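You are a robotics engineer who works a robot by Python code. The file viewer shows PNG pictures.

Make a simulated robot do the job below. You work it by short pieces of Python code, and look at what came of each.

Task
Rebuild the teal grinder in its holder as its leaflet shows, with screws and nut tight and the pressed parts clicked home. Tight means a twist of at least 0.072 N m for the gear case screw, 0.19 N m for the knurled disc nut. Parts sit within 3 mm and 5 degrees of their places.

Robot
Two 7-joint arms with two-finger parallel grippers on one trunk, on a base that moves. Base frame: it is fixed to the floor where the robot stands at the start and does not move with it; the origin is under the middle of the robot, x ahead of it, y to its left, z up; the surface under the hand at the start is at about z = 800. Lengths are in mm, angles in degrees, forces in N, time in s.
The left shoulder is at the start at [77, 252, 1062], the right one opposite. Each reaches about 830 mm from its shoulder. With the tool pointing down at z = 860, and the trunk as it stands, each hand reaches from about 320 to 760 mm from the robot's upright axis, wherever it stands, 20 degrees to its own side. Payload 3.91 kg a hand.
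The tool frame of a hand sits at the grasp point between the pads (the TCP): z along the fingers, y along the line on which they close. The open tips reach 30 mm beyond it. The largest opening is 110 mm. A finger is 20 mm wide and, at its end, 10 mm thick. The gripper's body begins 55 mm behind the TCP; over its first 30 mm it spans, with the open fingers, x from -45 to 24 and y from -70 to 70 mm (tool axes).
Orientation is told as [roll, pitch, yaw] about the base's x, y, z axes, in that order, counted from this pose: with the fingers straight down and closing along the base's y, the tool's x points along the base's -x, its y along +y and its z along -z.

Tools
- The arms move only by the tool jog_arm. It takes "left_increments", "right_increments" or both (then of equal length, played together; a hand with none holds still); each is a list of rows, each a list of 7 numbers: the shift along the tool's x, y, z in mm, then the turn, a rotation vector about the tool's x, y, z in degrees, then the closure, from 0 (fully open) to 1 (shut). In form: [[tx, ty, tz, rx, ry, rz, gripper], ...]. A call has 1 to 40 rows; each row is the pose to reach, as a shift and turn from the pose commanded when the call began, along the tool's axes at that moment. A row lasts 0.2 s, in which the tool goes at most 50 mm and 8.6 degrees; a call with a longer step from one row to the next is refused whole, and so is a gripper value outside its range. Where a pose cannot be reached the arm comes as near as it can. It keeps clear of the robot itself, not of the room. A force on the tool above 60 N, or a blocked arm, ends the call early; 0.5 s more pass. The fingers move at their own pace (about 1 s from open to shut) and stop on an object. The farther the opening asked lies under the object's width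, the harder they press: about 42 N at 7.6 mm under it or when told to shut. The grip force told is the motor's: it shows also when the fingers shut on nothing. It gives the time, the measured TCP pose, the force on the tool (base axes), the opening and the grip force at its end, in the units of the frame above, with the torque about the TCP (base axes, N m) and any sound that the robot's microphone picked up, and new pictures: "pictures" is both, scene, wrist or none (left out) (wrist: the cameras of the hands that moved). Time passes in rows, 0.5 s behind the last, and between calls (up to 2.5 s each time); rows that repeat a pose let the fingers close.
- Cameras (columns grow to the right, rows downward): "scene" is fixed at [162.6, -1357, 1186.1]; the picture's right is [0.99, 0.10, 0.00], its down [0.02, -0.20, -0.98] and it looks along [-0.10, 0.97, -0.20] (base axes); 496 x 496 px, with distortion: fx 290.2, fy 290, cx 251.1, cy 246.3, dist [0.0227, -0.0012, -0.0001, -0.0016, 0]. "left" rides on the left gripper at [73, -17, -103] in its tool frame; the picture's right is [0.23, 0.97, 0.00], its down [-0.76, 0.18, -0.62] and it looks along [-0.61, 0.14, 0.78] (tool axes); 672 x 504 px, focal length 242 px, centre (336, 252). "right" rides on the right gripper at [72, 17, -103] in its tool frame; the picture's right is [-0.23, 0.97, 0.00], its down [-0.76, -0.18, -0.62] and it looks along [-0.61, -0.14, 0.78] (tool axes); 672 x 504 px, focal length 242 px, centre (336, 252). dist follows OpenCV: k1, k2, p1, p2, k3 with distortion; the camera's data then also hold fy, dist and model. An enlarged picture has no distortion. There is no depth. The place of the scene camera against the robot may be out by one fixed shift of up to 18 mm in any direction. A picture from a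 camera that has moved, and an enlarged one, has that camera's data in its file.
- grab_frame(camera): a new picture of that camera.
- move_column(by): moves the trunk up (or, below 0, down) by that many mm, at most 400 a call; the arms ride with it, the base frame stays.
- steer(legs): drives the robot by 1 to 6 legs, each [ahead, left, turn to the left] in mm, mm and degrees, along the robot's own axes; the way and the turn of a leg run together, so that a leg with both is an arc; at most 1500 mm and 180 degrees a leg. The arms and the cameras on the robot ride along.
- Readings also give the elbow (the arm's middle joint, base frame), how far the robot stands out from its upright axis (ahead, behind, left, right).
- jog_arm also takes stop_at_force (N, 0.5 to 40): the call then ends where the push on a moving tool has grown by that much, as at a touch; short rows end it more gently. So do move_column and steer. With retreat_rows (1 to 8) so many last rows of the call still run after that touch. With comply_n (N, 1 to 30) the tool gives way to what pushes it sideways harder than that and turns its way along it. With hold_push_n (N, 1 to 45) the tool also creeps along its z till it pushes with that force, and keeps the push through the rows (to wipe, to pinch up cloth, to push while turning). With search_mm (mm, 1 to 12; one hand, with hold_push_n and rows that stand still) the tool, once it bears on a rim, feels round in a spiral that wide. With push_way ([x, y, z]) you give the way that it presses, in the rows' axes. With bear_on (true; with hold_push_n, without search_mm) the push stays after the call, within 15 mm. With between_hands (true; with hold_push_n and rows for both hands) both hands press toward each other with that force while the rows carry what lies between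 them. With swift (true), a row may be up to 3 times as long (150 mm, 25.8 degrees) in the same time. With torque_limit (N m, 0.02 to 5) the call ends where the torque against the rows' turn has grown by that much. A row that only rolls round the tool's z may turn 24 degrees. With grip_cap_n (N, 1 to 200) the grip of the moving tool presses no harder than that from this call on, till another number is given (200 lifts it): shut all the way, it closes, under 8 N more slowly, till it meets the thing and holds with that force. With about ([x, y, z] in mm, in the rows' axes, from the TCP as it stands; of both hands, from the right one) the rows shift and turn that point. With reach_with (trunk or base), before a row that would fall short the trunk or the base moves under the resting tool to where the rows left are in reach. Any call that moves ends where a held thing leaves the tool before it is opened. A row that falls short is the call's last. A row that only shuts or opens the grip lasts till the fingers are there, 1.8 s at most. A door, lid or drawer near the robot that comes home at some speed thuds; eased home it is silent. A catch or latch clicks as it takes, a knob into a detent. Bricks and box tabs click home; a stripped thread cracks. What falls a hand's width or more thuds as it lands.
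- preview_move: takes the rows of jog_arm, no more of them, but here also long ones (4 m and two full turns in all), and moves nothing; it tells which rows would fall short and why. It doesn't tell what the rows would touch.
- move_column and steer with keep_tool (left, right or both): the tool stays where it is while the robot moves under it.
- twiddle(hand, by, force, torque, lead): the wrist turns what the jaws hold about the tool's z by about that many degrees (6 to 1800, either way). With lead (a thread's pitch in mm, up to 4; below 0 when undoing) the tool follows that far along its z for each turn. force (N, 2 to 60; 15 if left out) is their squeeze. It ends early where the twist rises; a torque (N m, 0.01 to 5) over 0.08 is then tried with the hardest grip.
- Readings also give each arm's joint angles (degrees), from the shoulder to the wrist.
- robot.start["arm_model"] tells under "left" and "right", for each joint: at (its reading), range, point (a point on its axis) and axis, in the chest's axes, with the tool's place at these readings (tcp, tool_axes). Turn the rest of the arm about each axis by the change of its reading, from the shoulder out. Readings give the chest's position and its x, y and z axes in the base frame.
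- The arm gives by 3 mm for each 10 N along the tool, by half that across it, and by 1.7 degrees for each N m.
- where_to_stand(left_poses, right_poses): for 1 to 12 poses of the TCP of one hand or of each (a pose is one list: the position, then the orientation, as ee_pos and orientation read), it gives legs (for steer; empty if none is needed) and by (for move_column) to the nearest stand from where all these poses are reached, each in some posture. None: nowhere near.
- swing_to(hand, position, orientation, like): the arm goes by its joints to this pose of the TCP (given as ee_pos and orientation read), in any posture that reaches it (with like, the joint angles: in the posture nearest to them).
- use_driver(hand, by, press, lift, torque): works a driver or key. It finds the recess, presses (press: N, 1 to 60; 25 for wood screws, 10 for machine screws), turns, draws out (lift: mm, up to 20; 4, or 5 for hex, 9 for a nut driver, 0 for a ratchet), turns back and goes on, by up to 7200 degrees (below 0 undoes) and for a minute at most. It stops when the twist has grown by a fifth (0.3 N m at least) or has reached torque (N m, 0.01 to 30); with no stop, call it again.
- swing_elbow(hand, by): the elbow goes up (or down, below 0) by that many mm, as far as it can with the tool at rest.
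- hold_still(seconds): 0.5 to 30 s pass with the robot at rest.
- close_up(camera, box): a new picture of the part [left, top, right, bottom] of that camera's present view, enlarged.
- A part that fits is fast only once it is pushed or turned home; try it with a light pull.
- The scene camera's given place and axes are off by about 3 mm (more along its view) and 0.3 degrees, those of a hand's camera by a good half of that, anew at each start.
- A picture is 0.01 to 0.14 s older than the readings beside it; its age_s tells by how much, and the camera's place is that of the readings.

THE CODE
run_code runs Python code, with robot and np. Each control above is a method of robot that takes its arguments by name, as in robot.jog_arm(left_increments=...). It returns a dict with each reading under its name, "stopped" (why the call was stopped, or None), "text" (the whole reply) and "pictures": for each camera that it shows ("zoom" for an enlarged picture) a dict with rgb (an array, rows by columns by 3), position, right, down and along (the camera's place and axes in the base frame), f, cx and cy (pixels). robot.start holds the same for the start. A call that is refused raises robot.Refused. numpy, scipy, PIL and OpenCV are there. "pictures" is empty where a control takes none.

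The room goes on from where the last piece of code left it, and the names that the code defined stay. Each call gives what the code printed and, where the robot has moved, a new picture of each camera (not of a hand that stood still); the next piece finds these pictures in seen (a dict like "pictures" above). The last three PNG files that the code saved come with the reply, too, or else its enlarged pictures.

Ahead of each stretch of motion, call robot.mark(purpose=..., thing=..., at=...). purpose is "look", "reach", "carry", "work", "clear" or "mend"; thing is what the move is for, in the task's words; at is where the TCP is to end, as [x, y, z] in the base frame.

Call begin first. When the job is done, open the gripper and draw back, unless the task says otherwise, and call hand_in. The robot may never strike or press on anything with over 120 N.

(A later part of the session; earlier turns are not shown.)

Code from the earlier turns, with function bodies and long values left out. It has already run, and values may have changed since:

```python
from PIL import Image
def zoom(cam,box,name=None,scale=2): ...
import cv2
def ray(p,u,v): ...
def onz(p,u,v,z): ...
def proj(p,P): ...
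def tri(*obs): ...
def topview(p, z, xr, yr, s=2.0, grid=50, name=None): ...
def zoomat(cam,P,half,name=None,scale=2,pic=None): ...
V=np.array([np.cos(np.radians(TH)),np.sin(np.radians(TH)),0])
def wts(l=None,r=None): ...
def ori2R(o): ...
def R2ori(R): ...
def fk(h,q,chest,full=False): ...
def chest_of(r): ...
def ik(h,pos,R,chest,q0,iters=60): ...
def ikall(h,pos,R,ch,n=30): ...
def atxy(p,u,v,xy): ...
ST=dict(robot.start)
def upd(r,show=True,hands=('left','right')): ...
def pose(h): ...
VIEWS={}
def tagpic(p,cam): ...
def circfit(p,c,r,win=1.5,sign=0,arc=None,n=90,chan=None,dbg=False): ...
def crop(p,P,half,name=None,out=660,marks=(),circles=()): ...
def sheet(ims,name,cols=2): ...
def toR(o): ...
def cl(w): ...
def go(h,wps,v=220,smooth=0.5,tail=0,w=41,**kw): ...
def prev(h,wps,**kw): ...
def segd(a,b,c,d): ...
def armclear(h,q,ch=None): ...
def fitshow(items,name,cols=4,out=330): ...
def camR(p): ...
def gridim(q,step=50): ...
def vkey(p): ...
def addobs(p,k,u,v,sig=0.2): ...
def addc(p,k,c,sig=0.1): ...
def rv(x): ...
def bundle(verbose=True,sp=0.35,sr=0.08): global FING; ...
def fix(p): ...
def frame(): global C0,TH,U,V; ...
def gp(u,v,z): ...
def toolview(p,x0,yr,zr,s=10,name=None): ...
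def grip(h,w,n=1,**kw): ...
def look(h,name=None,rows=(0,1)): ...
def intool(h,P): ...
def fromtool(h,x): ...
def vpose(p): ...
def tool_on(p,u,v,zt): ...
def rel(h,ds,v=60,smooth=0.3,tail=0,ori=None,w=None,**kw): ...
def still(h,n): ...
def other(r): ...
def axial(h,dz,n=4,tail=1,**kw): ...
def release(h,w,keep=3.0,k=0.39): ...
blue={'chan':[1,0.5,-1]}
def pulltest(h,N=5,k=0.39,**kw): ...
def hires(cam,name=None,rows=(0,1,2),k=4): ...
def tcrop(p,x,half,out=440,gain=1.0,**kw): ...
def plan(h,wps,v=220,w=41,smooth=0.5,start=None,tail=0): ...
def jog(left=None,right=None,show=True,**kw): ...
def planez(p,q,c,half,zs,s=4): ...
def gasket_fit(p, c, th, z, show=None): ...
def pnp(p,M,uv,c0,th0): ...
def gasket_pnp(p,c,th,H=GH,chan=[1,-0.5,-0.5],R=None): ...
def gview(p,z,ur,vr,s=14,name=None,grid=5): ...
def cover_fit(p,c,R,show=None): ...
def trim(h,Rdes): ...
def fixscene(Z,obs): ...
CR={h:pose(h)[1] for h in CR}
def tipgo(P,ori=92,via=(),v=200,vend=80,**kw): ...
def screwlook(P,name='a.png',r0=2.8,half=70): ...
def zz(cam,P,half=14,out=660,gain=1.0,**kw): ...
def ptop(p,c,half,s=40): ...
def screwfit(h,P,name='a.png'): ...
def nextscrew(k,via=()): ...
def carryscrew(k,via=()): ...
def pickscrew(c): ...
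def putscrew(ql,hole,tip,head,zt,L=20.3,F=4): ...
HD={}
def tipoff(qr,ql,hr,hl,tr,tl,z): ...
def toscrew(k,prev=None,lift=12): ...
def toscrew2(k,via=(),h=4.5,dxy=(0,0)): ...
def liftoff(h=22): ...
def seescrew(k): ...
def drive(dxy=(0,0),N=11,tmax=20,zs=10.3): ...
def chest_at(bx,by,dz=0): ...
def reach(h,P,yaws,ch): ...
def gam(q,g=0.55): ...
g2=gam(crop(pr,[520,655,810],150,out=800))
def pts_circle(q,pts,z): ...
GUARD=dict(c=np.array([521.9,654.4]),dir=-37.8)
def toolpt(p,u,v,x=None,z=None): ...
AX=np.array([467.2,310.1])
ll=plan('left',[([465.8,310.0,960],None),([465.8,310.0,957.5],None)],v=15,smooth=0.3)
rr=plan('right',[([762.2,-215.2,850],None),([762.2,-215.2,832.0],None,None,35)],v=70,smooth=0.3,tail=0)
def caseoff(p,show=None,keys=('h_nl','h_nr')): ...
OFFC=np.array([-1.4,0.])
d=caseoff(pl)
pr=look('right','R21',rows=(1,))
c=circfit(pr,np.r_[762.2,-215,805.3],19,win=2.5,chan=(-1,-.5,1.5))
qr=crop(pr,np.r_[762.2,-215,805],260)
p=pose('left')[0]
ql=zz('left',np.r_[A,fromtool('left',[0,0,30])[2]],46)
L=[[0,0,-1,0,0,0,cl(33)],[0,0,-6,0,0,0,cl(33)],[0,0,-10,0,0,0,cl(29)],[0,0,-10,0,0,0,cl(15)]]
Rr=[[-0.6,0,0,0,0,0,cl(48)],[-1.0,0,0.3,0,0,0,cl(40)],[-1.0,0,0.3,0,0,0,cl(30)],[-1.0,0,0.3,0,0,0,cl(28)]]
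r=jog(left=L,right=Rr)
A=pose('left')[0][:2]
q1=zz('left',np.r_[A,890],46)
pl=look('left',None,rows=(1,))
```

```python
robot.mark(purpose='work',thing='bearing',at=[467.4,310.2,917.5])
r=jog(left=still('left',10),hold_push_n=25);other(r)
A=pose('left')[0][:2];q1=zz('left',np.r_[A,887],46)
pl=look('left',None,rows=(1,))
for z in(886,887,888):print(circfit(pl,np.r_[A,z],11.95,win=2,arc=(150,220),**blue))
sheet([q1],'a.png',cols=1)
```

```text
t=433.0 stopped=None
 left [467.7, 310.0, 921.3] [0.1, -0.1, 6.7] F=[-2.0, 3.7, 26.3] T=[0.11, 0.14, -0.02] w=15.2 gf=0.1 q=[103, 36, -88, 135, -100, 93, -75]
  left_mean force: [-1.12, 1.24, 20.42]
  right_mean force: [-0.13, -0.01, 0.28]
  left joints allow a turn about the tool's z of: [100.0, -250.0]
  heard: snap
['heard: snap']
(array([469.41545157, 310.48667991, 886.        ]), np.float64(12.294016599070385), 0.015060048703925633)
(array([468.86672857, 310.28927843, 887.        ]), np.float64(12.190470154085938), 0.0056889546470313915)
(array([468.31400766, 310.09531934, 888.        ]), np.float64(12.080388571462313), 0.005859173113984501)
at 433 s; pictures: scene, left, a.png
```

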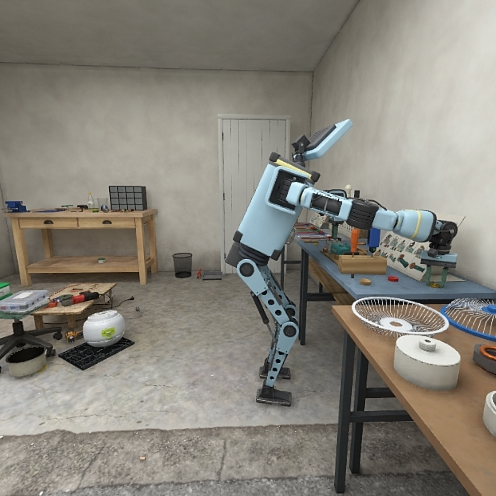

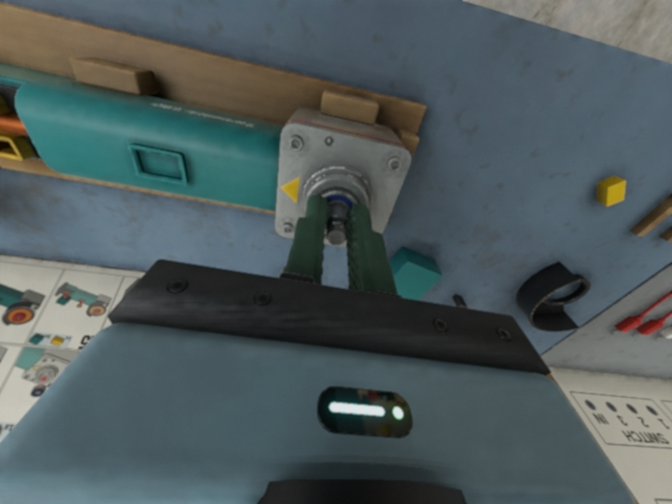

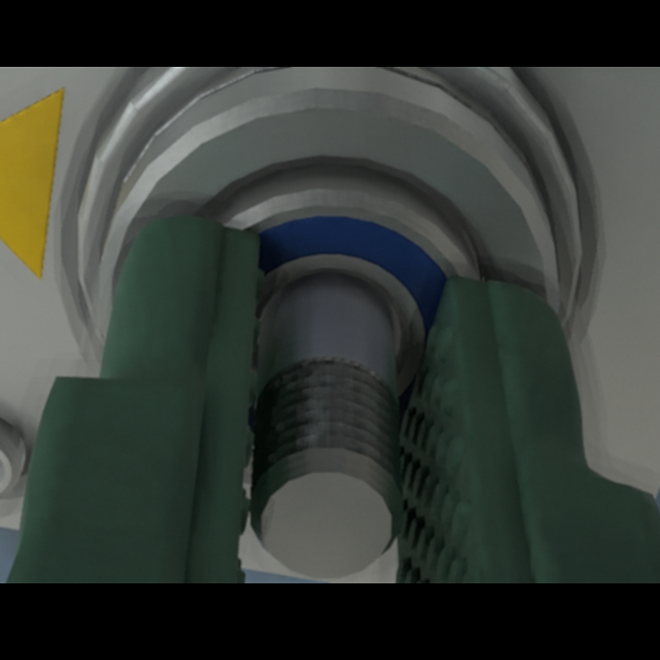

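```python
G=GUARD['c'];p=pose('left')[0]
wl=[(p+[0,0,28],None,22,90),(p+[3,8,62],None,34),([510,560,945],42,64),([*G,900],52.2,64),([*G,878],52.2,64,80)]
ll=plan('left',wl,v=220,smooth=0.4)
p=pose('right')[0]
wr=[(p+[-2,-1,45],None,None,130),([715,-205,990],58),([640,-130,1085],50),([565,40,1090],38),([525,125,1020],30)]
rr=plan('right',wr,v=220,smooth=0.5)
n=max(len(rr),len(ll));print(len(rr),len(ll));print(robot.preview_move(left_increments=ll+[ll[-1]]*(n-len(ll)),right_increments=rr+[rr[-1]]*(n-len(rr)))['text'])
q=np.array(ST['right_joint angles']);ch=chest_of(ST)
for w in wr+[([*AX,960],45),([*AX,918],45)]:
    R=CR['right'] if w[1] is None else toR(w[1]);q,e,m,el=ik('right',np.array(w[0],float),R,ch,q,iters=12);print(np.round(w[0]),round(e,1),armclear('right',q))
pr=look('right','R22',rows=(1,))
for z in(804.8,805.8): c=circfit(pr,fromtool('right',[0,0,832.6-z]),19,win=2.5,chan=(-1,-.5,1.5));print(c,intool('right',c[0]))
```

```text
18 14
every row is in reach
[ 760. -216.  876.] 0.0 ([206, 223], array([ 456., -264., 1097.]), array([ 760., -216., 1066.]))
[ 715 -205  990] 0.0 ([237, 267], array([ 425., -304., 1142.]), array([ 715., -205., 1180.]))
[ 640 -130 1085] 0.0 ([224, 283], array([ 412., -315., 1178.]), array([ 640., -130., 1275.]))
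[ 565   40 1090] 0.0 ([218, 252], array([ 475., -244., 1199.]), array([ 565.,   40., 1280.]))
[ 525  125 1020] 0.0 ([182, 204], array([ 510., -182., 1186.]), array([ 525.,  125., 1210.]))
[467. 310. 960.] 0.0 ([156, 176], array([ 530.,    8., 1164.]), array([ 467.,  310., 1150.]))
[467. 310. 918.] 0.0 ([139, 160], array([ 529.,   10., 1144.]), array([ 467.,  310., 1108.]))
(array([ 762.26052614, -214.8167644 ,  803.50004234]), np.float64(19.14774018638418), 0.03958979854542648) [-0.19995377 -0.36667066 27.80063996]
(array([ 761.87843185, -215.26099568,  804.50004082]), np.float64(19.004159524112094), 0.039755281938671706) [ 0.37120844 -0.23760639 26.8004147 ]
at 433 s; pictures: scene, 1116_zoom.png, 1117_zoom.png, 1118_zoom.png
```

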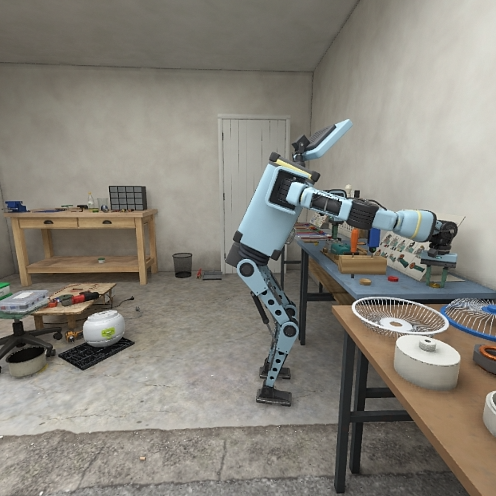

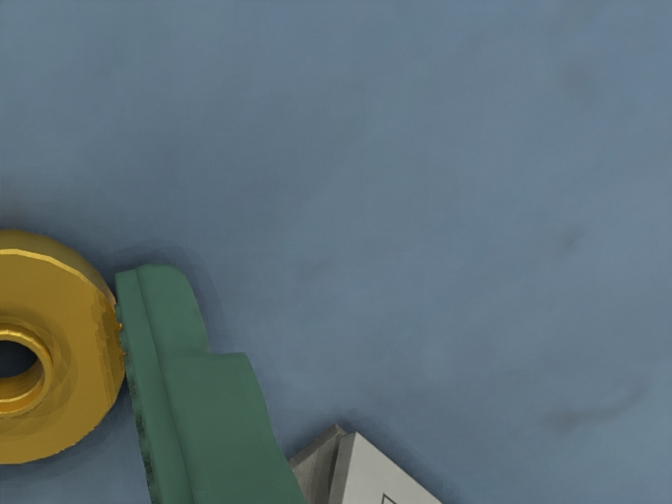

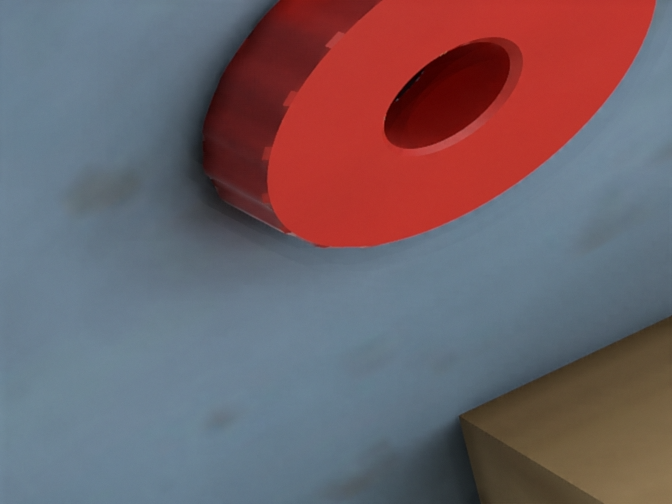

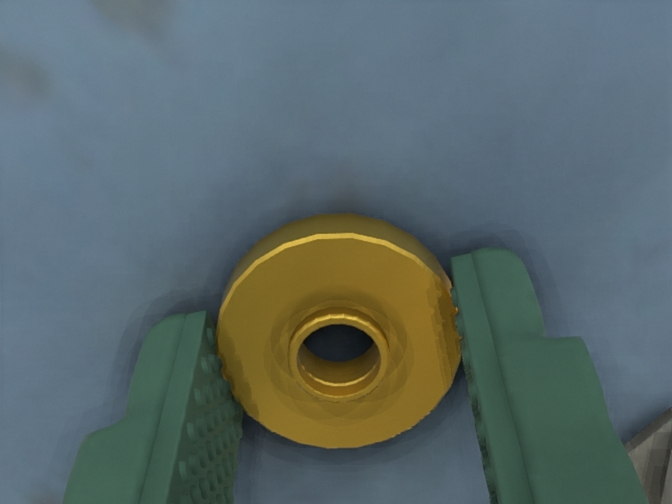

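```python
robot.mark(purpose='reach',thing='guard',at=[*G,878])
r=jog(left=ll,right=rr);other(r)
pl=look('left','L38',rows=(0,1))
items=[(pl,np.r_[G,808],21.6,2,dict()),(pl,np.r_[G,808],27,2,dict())]
res=fitshow(items,'c.png',cols=2)
g=gam(crop(pl,np.r_[G,812],400,out=900));gridim(g,100);Image.fromarray(g['im']).save('a.png')
```

```text
t=437.0 stopped=None
 left [523.0, 652.9, 868.3] [-0.1, -0.1, 52.0] F=[-0.6, -1.2, 0.3] T=[0.02, 0.03, 0.04] w=63.1 gf=0.0 q=[92, 86, -84, 116, -99, 76, -97]
 right [525.7, 123.2, 1022.7] [0.2, 0.1, 30.3] F=[0.4, 0.0, -0.7] T=[0.0, 0.04, -0.03] w=36.2 gf=41.0 q=[121, 28, -86, 120, 98, -93, 62]
  left joints allow a turn about the tool's z of: [70.0, -270.0]
  right joints allow a turn about the tool's z of: [110.0, -230.0]
[]
0 [521.9 654.4 808. ] [520.16 654.58 808.  ] 21.67 0.09
1 [521.9 654.4 808. ] [520.42 655.2  808.  ] 26.81 0.07
at 437 s; pictures: scene, right, left, c.png, a.png
```

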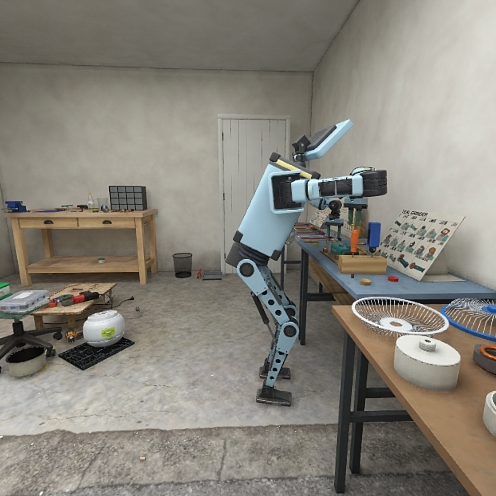

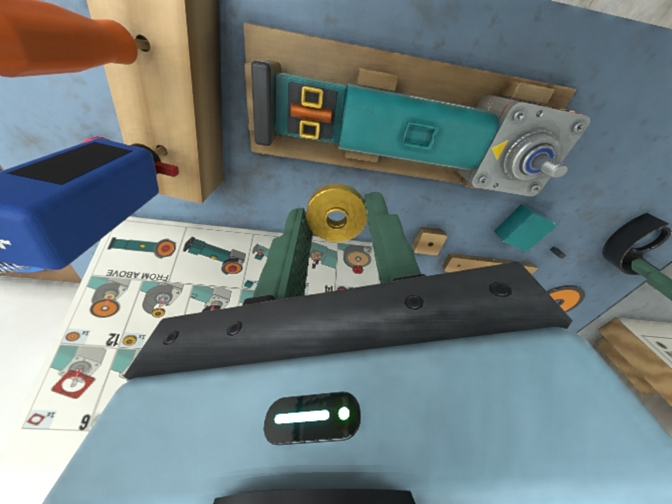

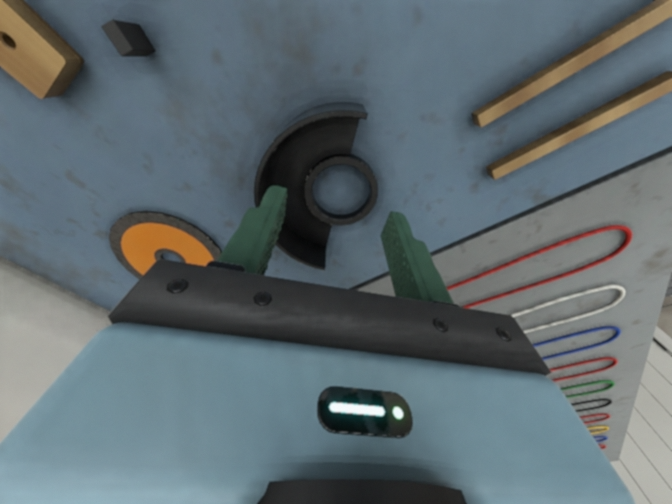

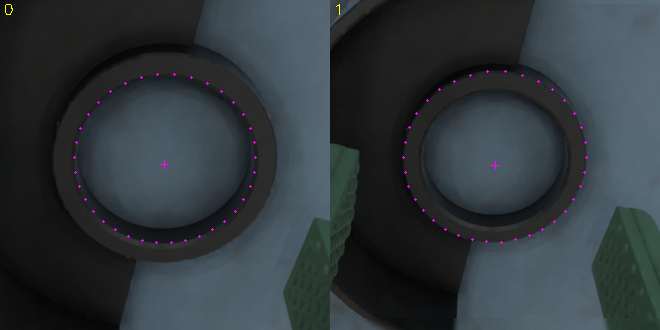

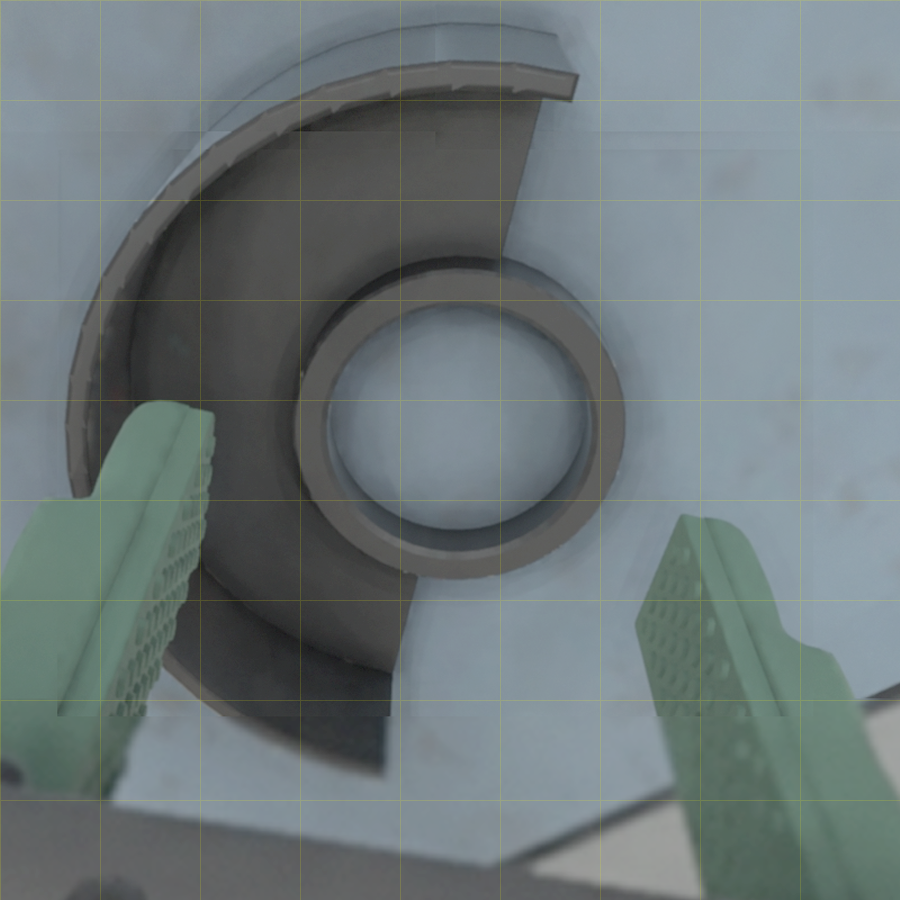

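```python
A=onz(g,579,75,831.8);B=onz(g,384,777,831.8);F=[onz(g,u,v,801.3) for u,v in[(541,100),(502,258),(417,576),(392,672)]]
print(A,B,(A+B)/2,np.degrees(np.arctan2(*(B-A)[[1,0]])),np.linalg.norm(A-B));print(np.round(F,1),np.degrees(np.arctan2(*(F[3]-F[0])[[1,0]])))
print('base A',onz(g,557,35,798.8))
print(tri((g,579,75),(g2,437,205)))
for z in(807,808,809):print(circfit(pl,np.r_[520.4,655,z],26.9,win=1.2,sign=0,arc=(60,230)))
pr=look('right','R23',rows=(0,1))
d=caseoff(pr,keys=('h_nr','h_fr','h_nl'));A_=AX+d;print(d)
for z in(888,889,890):print(circfit(pr,np.r_[A_,z],11.95,win=2,arc=(170,370),**blue))
q=crop(pr,np.r_[A_,885],170,out=900,circles=[(np.r_[A_,886.5],19.6),(np.r_[A_,919],4.95)]);Image.fromarray(q['im']).save('a.png')
```

```text
[485.60249132 609.84627432 831.8       ] [554.46253411 697.42209376 831.8       ] [520.03251272 653.63418404 831.8       ] 51.8223630770304 111.4056984373719
[[490.4 616.2 801.3]
 [503.6 633.7 801.3]
 [540.  679.5 801.3]
 [554.1 697.6 801.3]] 51.90836497286943
base A [485.47071842 610.24749422 798.8       ]
(array([486.31, 609.66, 831.53]), [0.75, 0.75])
(array([520.71396499, 655.50940213, 807.        ]), np.float64(27.087952709011724), 0.02568802982718835)
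(array([520.53283204, 655.07065719, 808.        ]), np.float64(26.92414117642293), 0.027101771708563552)
(array([520.35038252, 654.63490721, 809.        ]), np.float64(26.76171905709288), 0.02765220228828534)
0 [439.75 274.89 874.5 ] [440.11 274.27 874.5 ] 1.65 0.13
1 [501.  283.9 874.5] [503.06 283.62 874.5 ] 2.82 0.07
2 [430.8  336.04 874.5 ] [430.78 335.69 874.5 ] 2.96 0.21
[-0.60051559 -0.41408988]
(array([467.94723239, 312.64201796, 888.        ]), np.float64(12.14824569431496), 0.016161641093796142)
(array([467.88732064, 311.71402917, 889.        ]), np.float64(12.079463855599158), 0.018468534846320217)
(array([467.82598611, 310.82225808, 890.        ]), np.float64(12.029535869047995), 0.008952267909340781)
at 437 s; pictures: c.png, a.png
```

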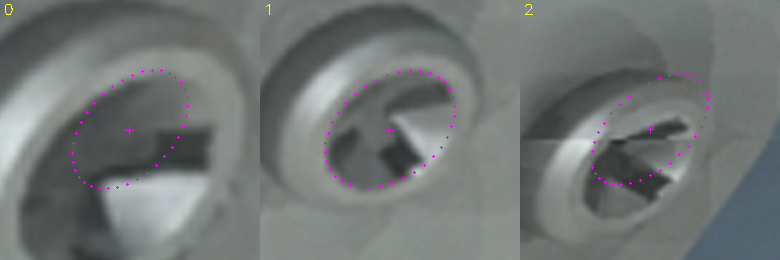

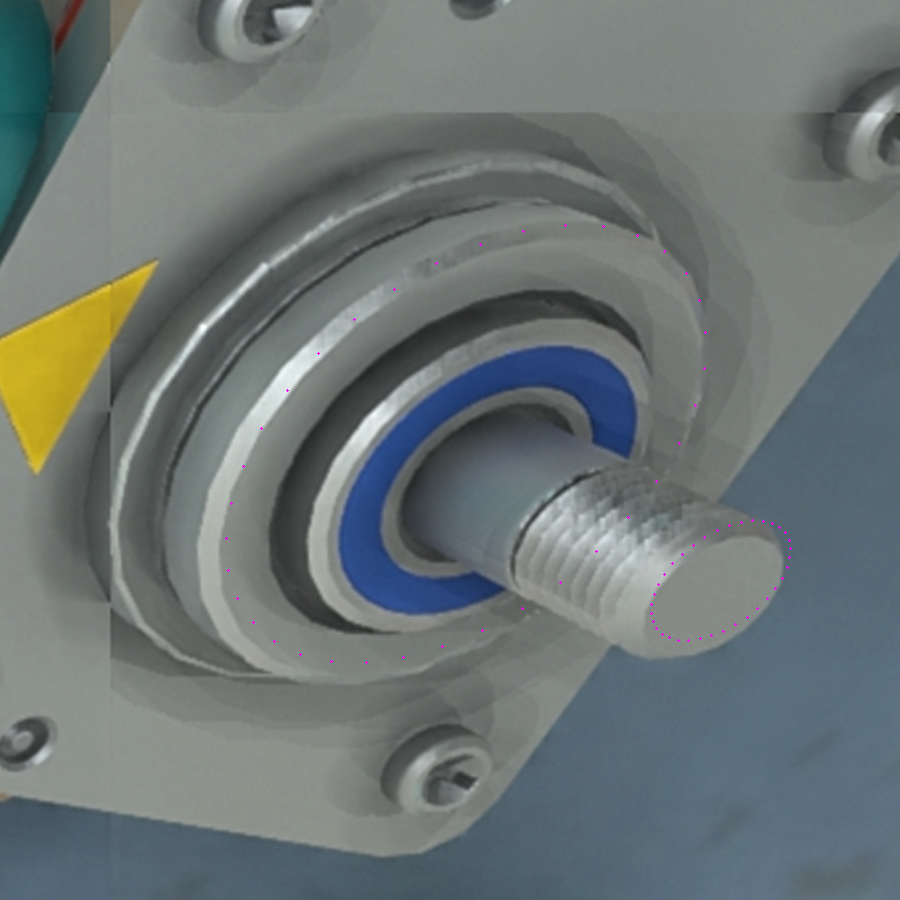

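```python
a=robot.close_up(camera='right',box=[138,278,186,314])['pictures']['zoom']['rgb'][::-1,::-1]
b=cv2.resize(VIEWS['R18']['rgb'][830:960,560:733][::-1,::-1],(672,504),interpolation=cv2.INTER_CUBIC)
c=cv2.resize(VIEWS['R19']['rgb'][740:960,380:673][::-1,::-1],(672,504),interpolation=cv2.INTER_CUBIC)
d=cv2.resize(VIEWS['R16']['rgb'][0:1008,0:1344][::-1,::-1],(672,504),interpolation=cv2.INTER_AREA)
sheet([a,b,c,d],'a.png');print([ (k,v['position'].round().tolist()) for k,v in VIEWS.items()][:14])
```

```text
[('L1', [448.0, 532.0, 1176.0]), ('R1', [472.0, 237.0, 1196.0]), ('L2', [612.0, 110.0, 1095.0]), ('R2', [556.0, -221.0, 999.0]), ('L3', [636.0, 72.0, 941.0]), ('L4', [495.0, 238.0, 999.0]), ('L5', [496.0, 239.0, 973.0]), ('L6', [496.0, 239.0, 976.0]), ('L7', [655.0, 242.0, 995.0]), ('L8', [496.0, 238.0, 1048.0]), ('L9', [496.0, 238.0, 1024.0]), ('L10', [354.0, 501.0, 1089.0]), ('R3', [557.0, -223.0, 942.0]), ('R4', [391.0, 324.0, 1069.0])]
at 437 s; pictures: a.png
```

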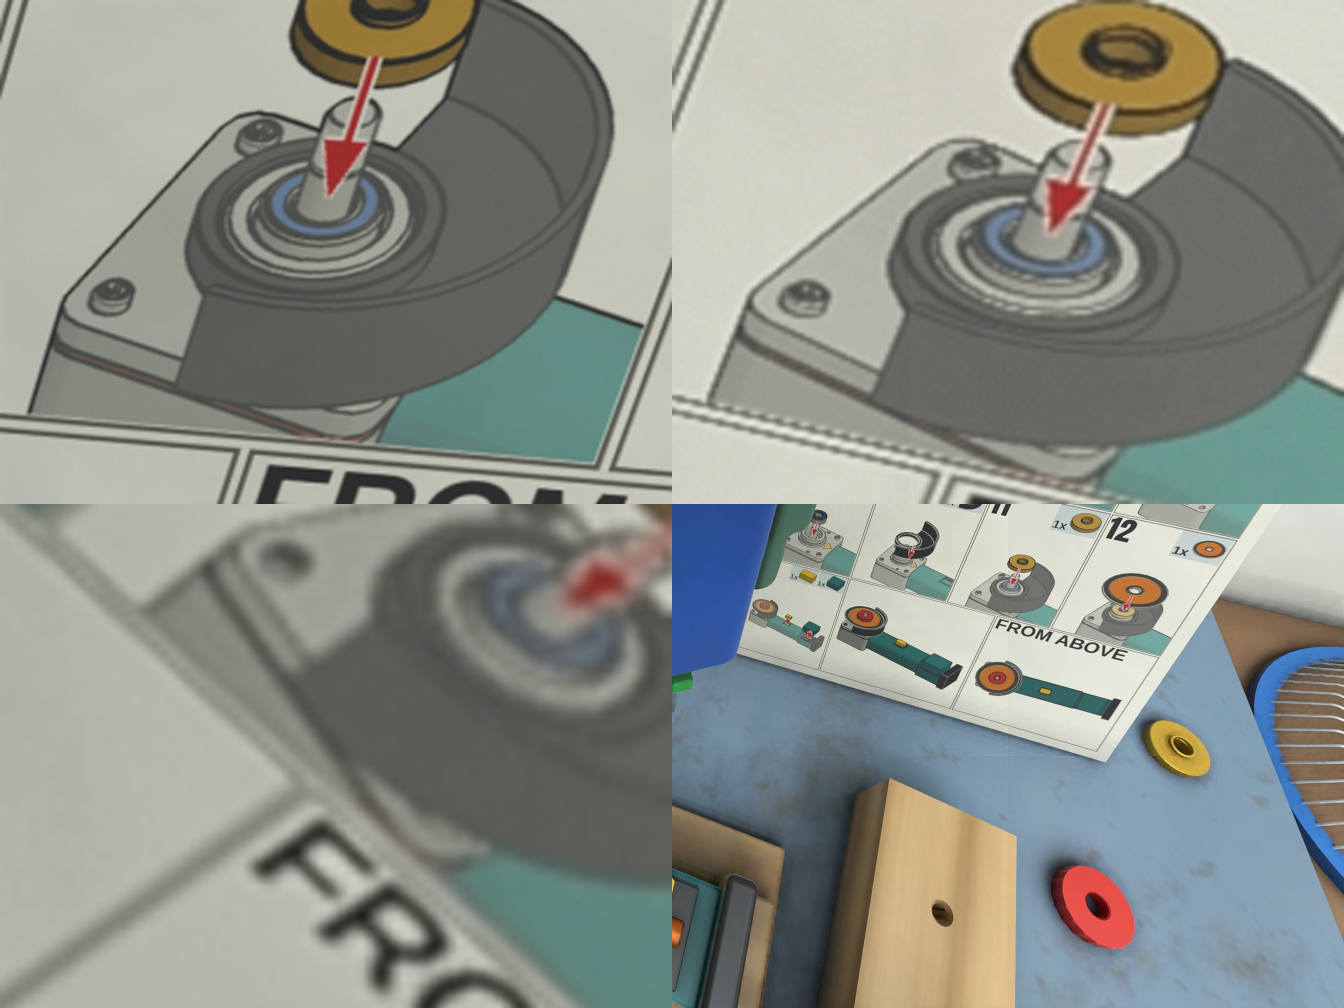

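```python
G=np.array([520.4,654.9]);CR['left']=CR['left']
robot.mark(purpose='reach',thing='guard',at=[*G,834])
r=go('left',[([*G,860],None),([*G,834.0],None,None,35)],v=50,smooth=0.3);other(r)
pl=look('left','L39',rows=(0,1))
c=circfit(pl,np.r_[G,808],26.9,win=2.5,sign=0,arc=(170,290));print(c,intool('left',c[0]))
g=gam(crop(pl,np.r_[G,812],420,out=800,circles=[(c[0],c[1])]));gridim(g,100);Image.fromarray(g['im']).save('a.png')
```

```text
t=438.8 stopped=None
 left [520.2, 657.1, 833.5] [0.1, -0.1, 52.0] F=[-0.1, 0.7, 0.7] T=[0.01, -0.02, 0.04] w=63.1 gf=0.0 q=[88, 85, -85, 113, -102, 71, -98]
  left joints allow a turn about the tool's z of: [70.0, -270.0]
[]
(array([520.70733053, 654.68706382, 808.        ]), np.float64(26.701290018048308), 0.032467093407674105) [ 1.63357925 -1.92983186 25.49385834]
at 439 s; pictures: scene, left, a.png
```

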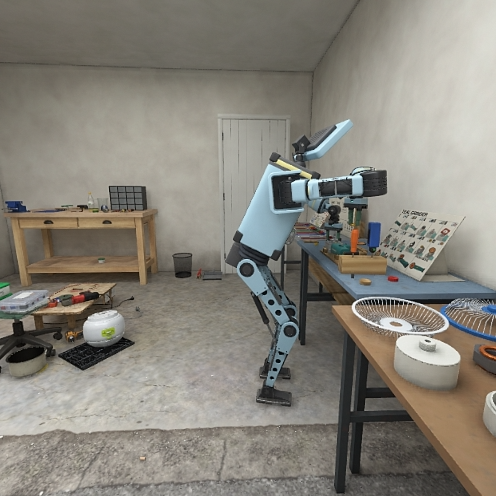

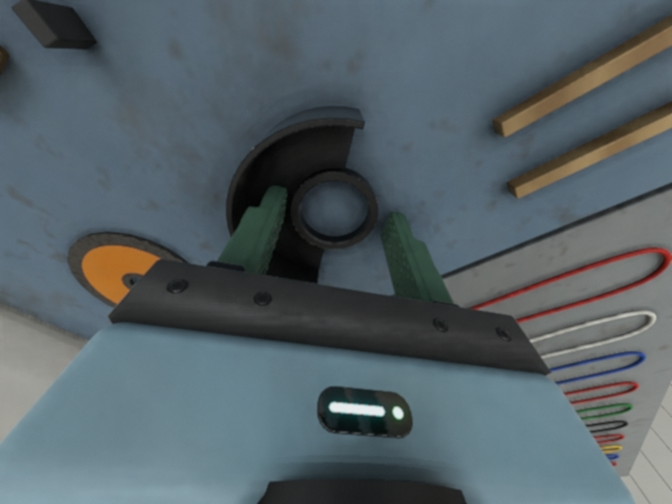

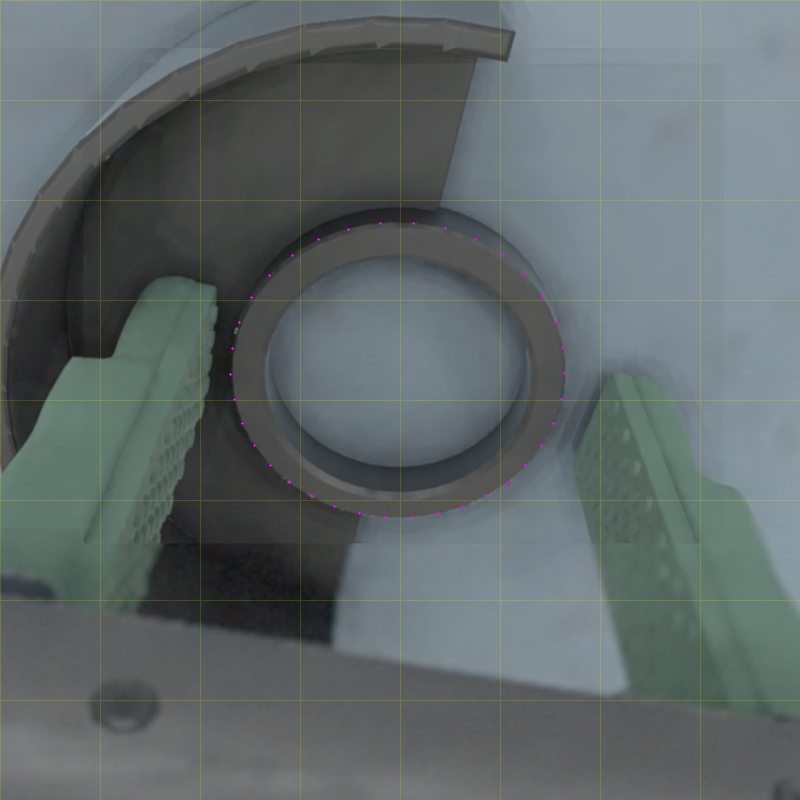

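```python
r=jog(left=[[1.2,-1.5,-0.2,0,0,0,cl(60)],[1.6,-1.9,-0.2,0,0,0,cl(56)],[1.6,-1.9,-0.2,0,0,0,cl(44)]]);other(r)
pl=look('left','L40',rows=(0,1))
c=circfit(pl,np.r_[pose('left')[0][:2],808],26.9,win=2,sign=0,arc=(180,285));print(c,intool('left',c[0]))
GRING=intool('left',c[0])
g=gam(crop(pl,c[0]+[0,0,4],480,out=800,circles=[(c[0],c[1])]));gridim(g,100);Image.fromarray(g['im']).save('a.png')
```

```text
t=439.7 stopped=None
 left [521.0, 655.2, 835.4] [0.1, -0.1, 52.0] F=[-0.4, -1.1, -0.5] T=[0.01, -0.03, 0.01] w=53.1 gf=39.3 q=[88, 84, -85, 114, -102, 71, -97]
  left joints allow a turn about the tool's z of: [70.0, -270.0]
[]
(array([521.08816154, 655.44537699, 808.        ]), np.float64(26.96862363815526), 0.018718432572954302) [-0.19981499  0.03377412 27.40049116]
at 440 s; pictures: scene, left, a.png
```

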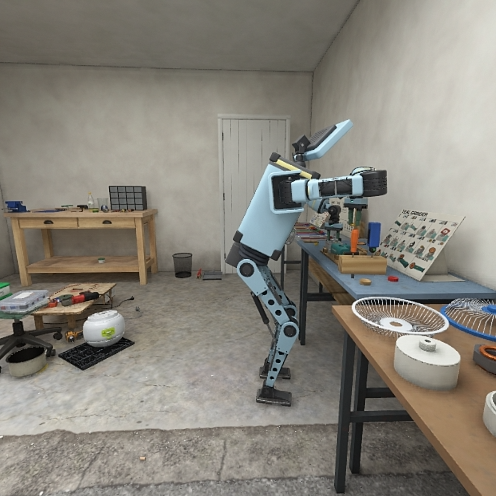

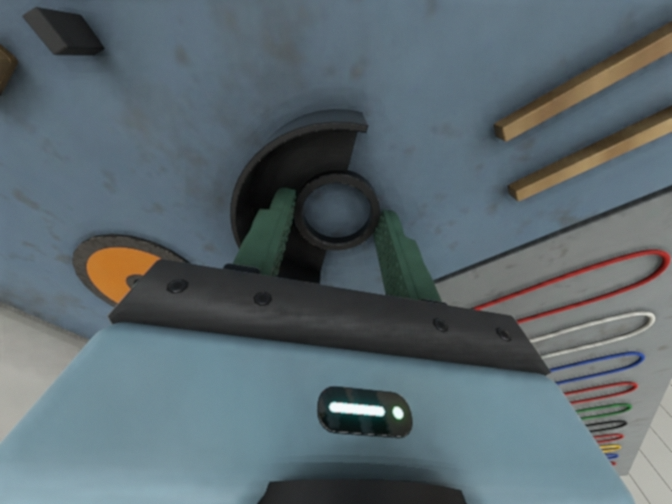

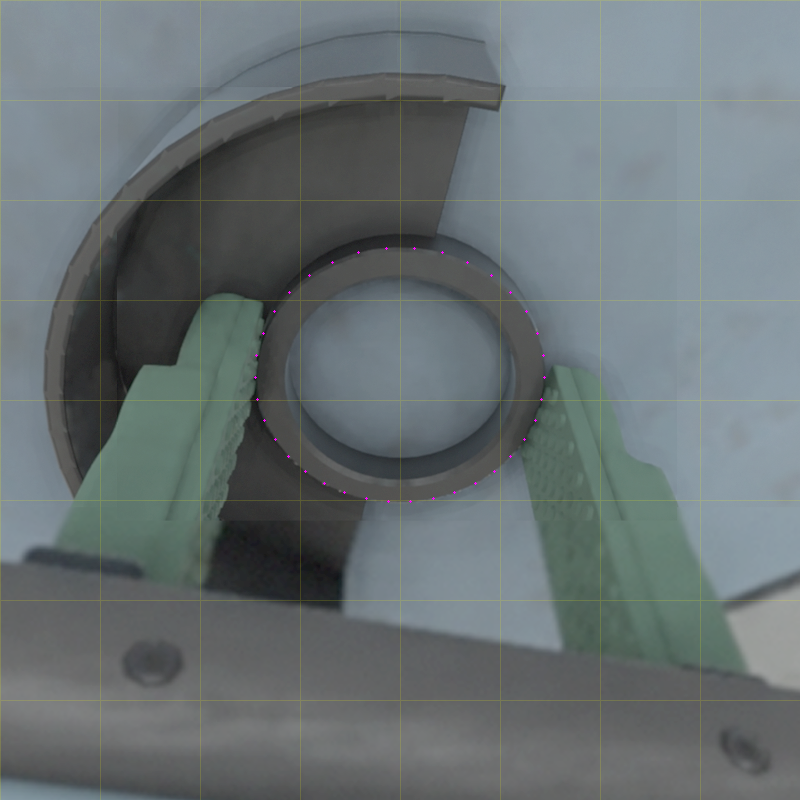

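```python
F=[intool('left',onz(g,u,v,801.3)) for u,v in[(468,108),(437,233),(366,503)]];Aw=intool('left',onz(g,505,86,831.8));print(np.round(F,1),Aw)
da=np.degrees(np.arctan2(F[0][1]-F[2][1],F[0][0]-F[2][0]));print('edge angle in tool',da,np.degrees(np.arctan2(Aw[1]-GRING[1],Aw[0]-GRING[0])))
gref=g
thc=np.degrees(np.arctan2(*(HD['h_fr']+HD['h_fl']-HD['h_nr']-HD['h_nl'])[[1,0]]));print('case yaw',thc,np.degrees(np.arctan2(V[1],V[0])))
p=pose('left')[0]
robot.mark(purpose='carry',thing='guard',at=[*AX,934])
r=go('left',[(p+[0,-2,30],None,None,110),([505,560,935],36),([478,400,976],14),([*AX,974],8.4,None,150),([*AX,936],8.4,None,80)],v=210,smooth=0.5);other(r)
pl=look('left','L41',rows=(0,1))
t=fromtool('left',GRING);c=circfit(pl,t,26.9,win=2,sign=0,arc=(140,240));print('ring',c,intool('left',c[0]))
c2=circfit(pl,np.r_[AX,890],11.95,win=3,arc=(110,260),**blue);print('seal',c2)
g=gam(crop(pl,t+[0,0,4],480,out=800,circles=[(c[0],c[1]),(c2[0],c2[1])]),0.7);gridim(g,100)
qr=zz('right',np.r_[AX,895],48,out=800);sheet([g,qr],'a.png')
```

```text
[[ 47.8  -0.1  34. ]
 [ 27.5   0.2  34.1]
 [-33.6   0.2  34.2]] [57.04268963 -0.29149849  3.49994368]
edge angle in tool -0.21841110761139068 -0.32557182644965327
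case yaw 8.330896092813344 8.454581857790714
t=443.4 stopped=None
 left [466.1, 309.5, 934.2] [-0.1, 0.3, 8.3] F=[-0.2, 1.0, -1.1] T=[0.03, 0.0, 0.01] w=53.3 gf=40.0 q=[104, 36, -87, 135, -98, 93, -73]
  left joints allow a turn about the tool's z of: [100.0, -250.0]
[]
ring (array([465.74949458, 309.86600199, 906.79882101]), np.float64(26.341861769499918), 0.09491471351322944) [ 0.15052388  0.46059149 27.40158061]
seal (array([467.46083601, 309.57702755, 890.        ]), np.float64(11.835025599842687), 0.0031248531510270692)
at 443 s; pictures: scene, left, a.png
```

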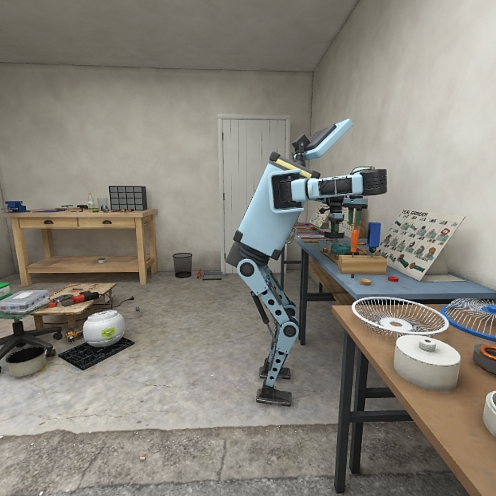

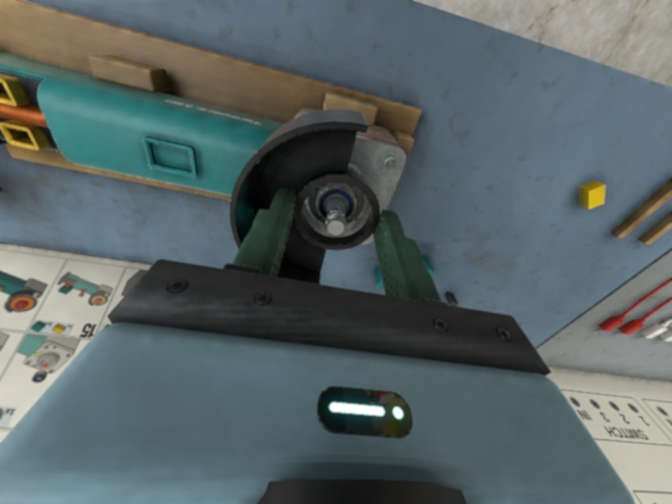

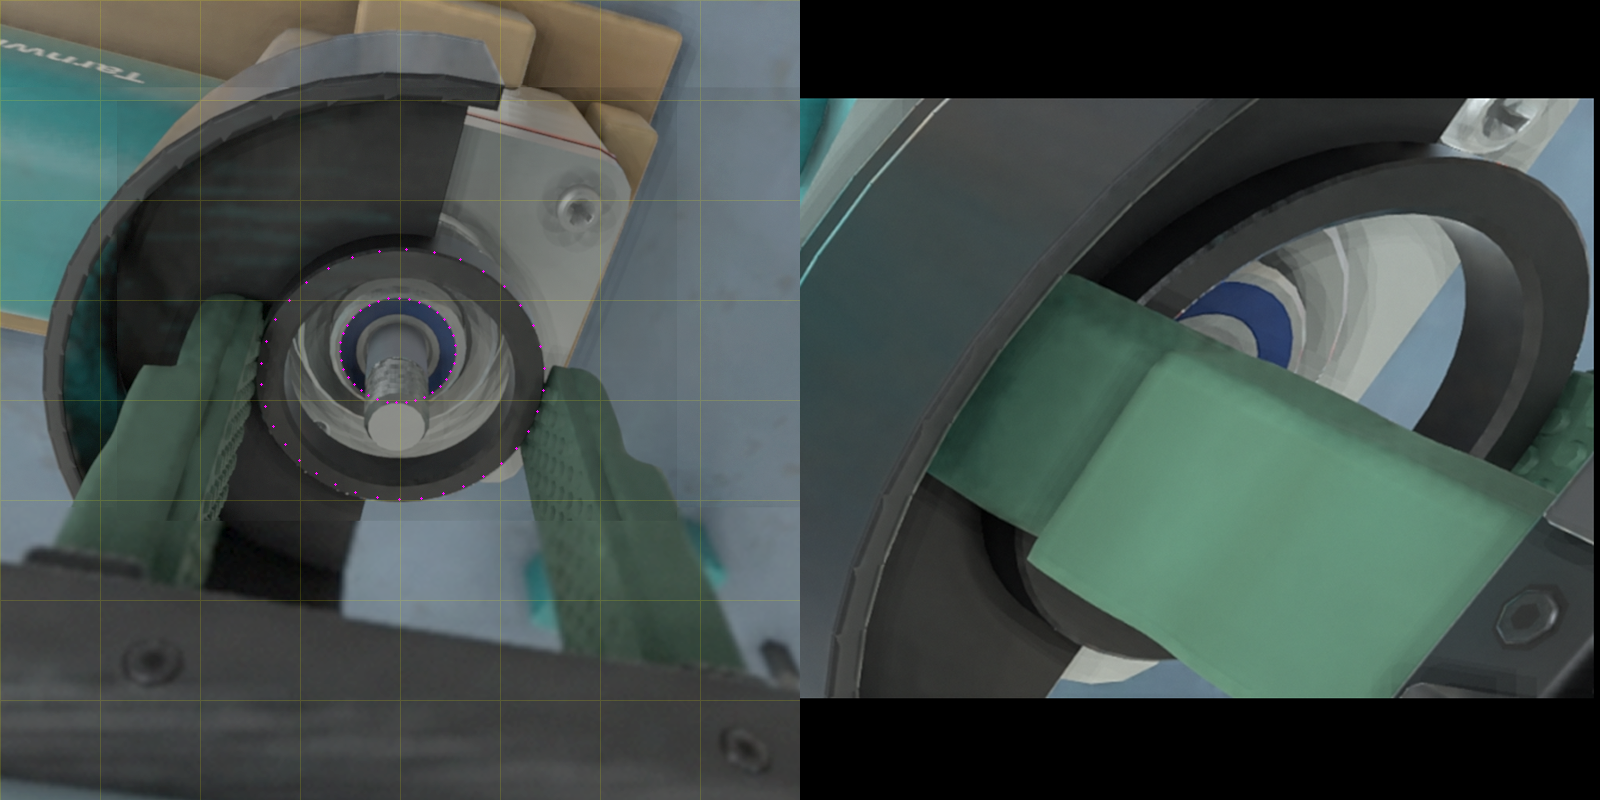

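```python
def sealaxis(p,arc=(110,260),z0=889.5,c0=None):
    c0=AX if c0 is None else c0
    c,r,e=circfit(p,np.r_[c0,z0],11.95,win=3,arc=arc,**blue);o=p['position'];return o+(c-o)*11.95/r
S=sealaxis(pl);print(S,circfit(pl,np.r_[S[:2],S[2]+29.3],4.95,win=1.2,sign=-1))
b=fromtool('left',[-0.2,0,36.6]);d=S[:2]-b[:2];print(b,d)
p=pose('left')[0];robot.mark(purpose='carry',thing='guard',at=[*S[:2],912.6])
r=go('left',[(p+[*d,-5],None),(p+[*d,-25],None)],v=22,smooth=0.3,stop_at_force=6);other(r)
pl=look('left','L42',rows=(0,1));t=fromtool('left',GRING);S=sealaxis(pl);print('seal',S,'ring top',t,'bottom',fromtool('left',[-0.2,0,36.6]))
g=gam(crop(pl,t+[0,0,4],480,out=800),0.7);gridim(g,100)
qr=zz('right',np.r_[AX,885],48,out=800);sheet([g,qr],'a.png')
```

```text
[468.15051005 309.83575828 888.59846229] (array([467.69340695, 309.4295946 , 917.89846229]), np.float64(4.984476158634685), 0.022834148215052488)
[466.11749503 309.43799707 897.59951026] [2.03301502 0.39776121]
t=445.7 stopped=stopped in row 8 (left hand): the force on the tool changed by as much as was asked; the commanded pose now lies on the row's line, as far along as the tool got
 left [466.8, 310.2, 912.3] [-0.1, 0.3, 8.3] F=[-1.9, -0.3, -2.1] T=[0.16, 0.03, 0.07] w=53.3 gf=38.9 q=[102, 36, -90, 134, -102, 92, -74]
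  left joints allow a turn about the tool's z of: [100.0, -250.0]
  heard: snap
  stopped in row 8 (left hand): the force on the tool changed by as much as was asked; the commanded pose now lies on the row's line, as far along as the tool got
['heard: snap', "stopped in row 8 (left hand): the force on the tool changed by as much as was asked; the commanded pose now lies on the row's line, as far along as the tool got"]
seal [467.0549281  310.34002383 889.11037806] ring top [466.85778205 310.19423199 884.89882101] bottom [466.81749503 310.13799707 875.69951026]
at 446 s; pictures: scene, left, a.png
```

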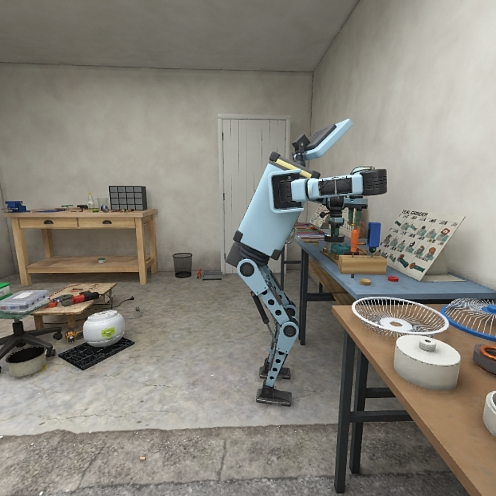

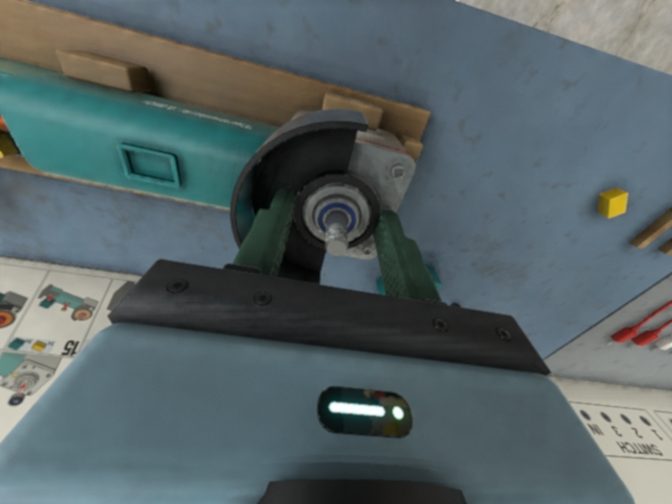

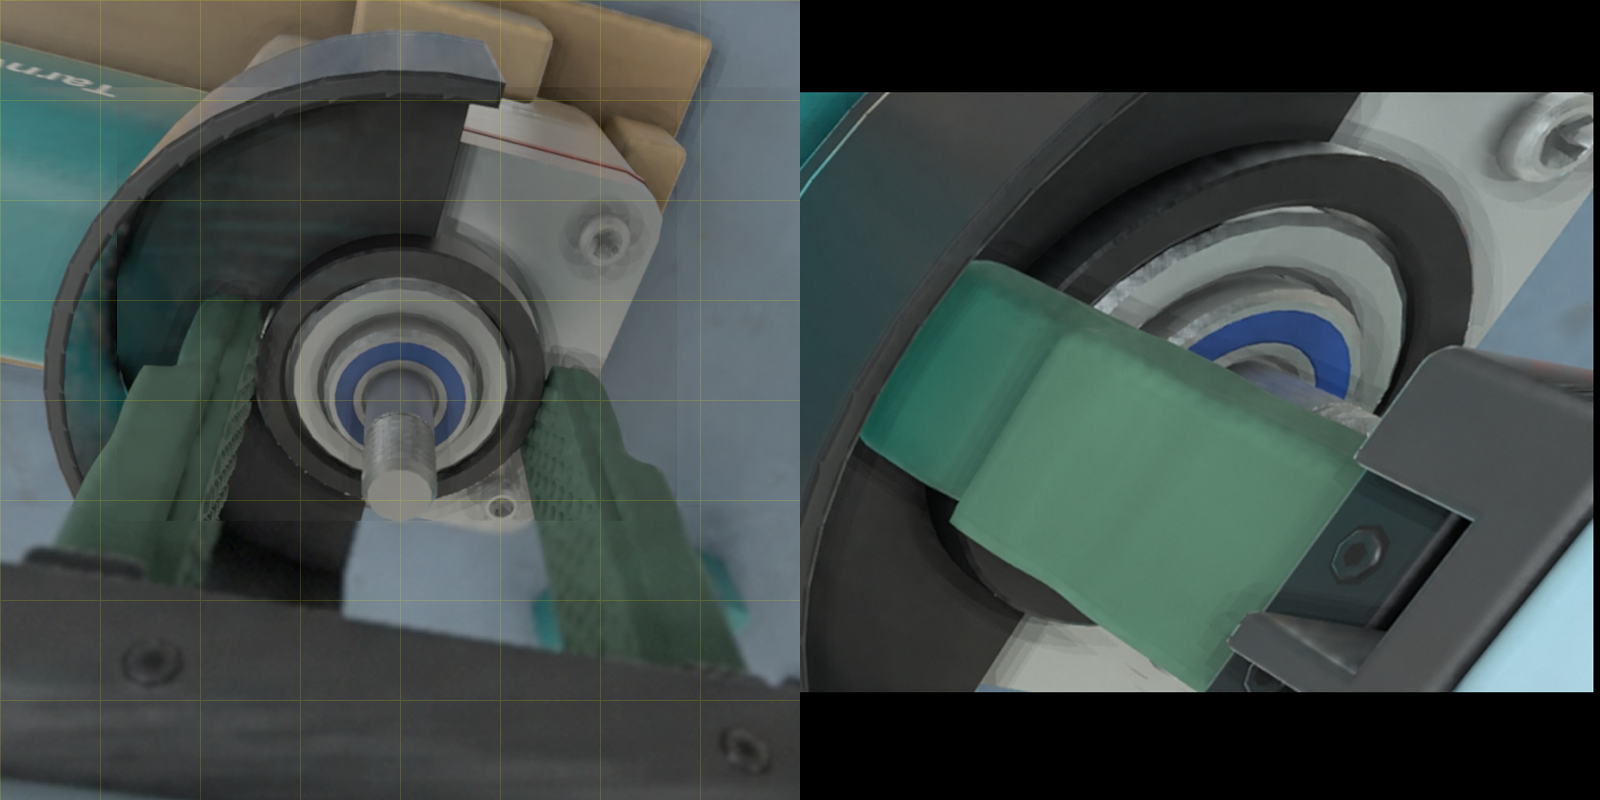

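```python
robot.mark(purpose='work',thing='guard',at=pose('left')[0].tolist())
r=pulltest('left',N=6.5)
```

```text
t=447.0 stopped=None
 left [466.7, 310.2, 912.3] [0.0, 0.1, 8.2] F=[-2.3, -1.9, -8.3] T=[-0.01, 0.03, 0.01] w=53.3 gf=39.2 q=[102, 36, -90, 134, -102, 92, -74]
  left_mean force: [-2.74, -0.44, -8.61]
  right_mean force: [-0.12, 0.8, -0.51]
  left joints allow a turn about the tool's z of: [100.0, -250.0]
[]
at 447 s; pictures: scene
```

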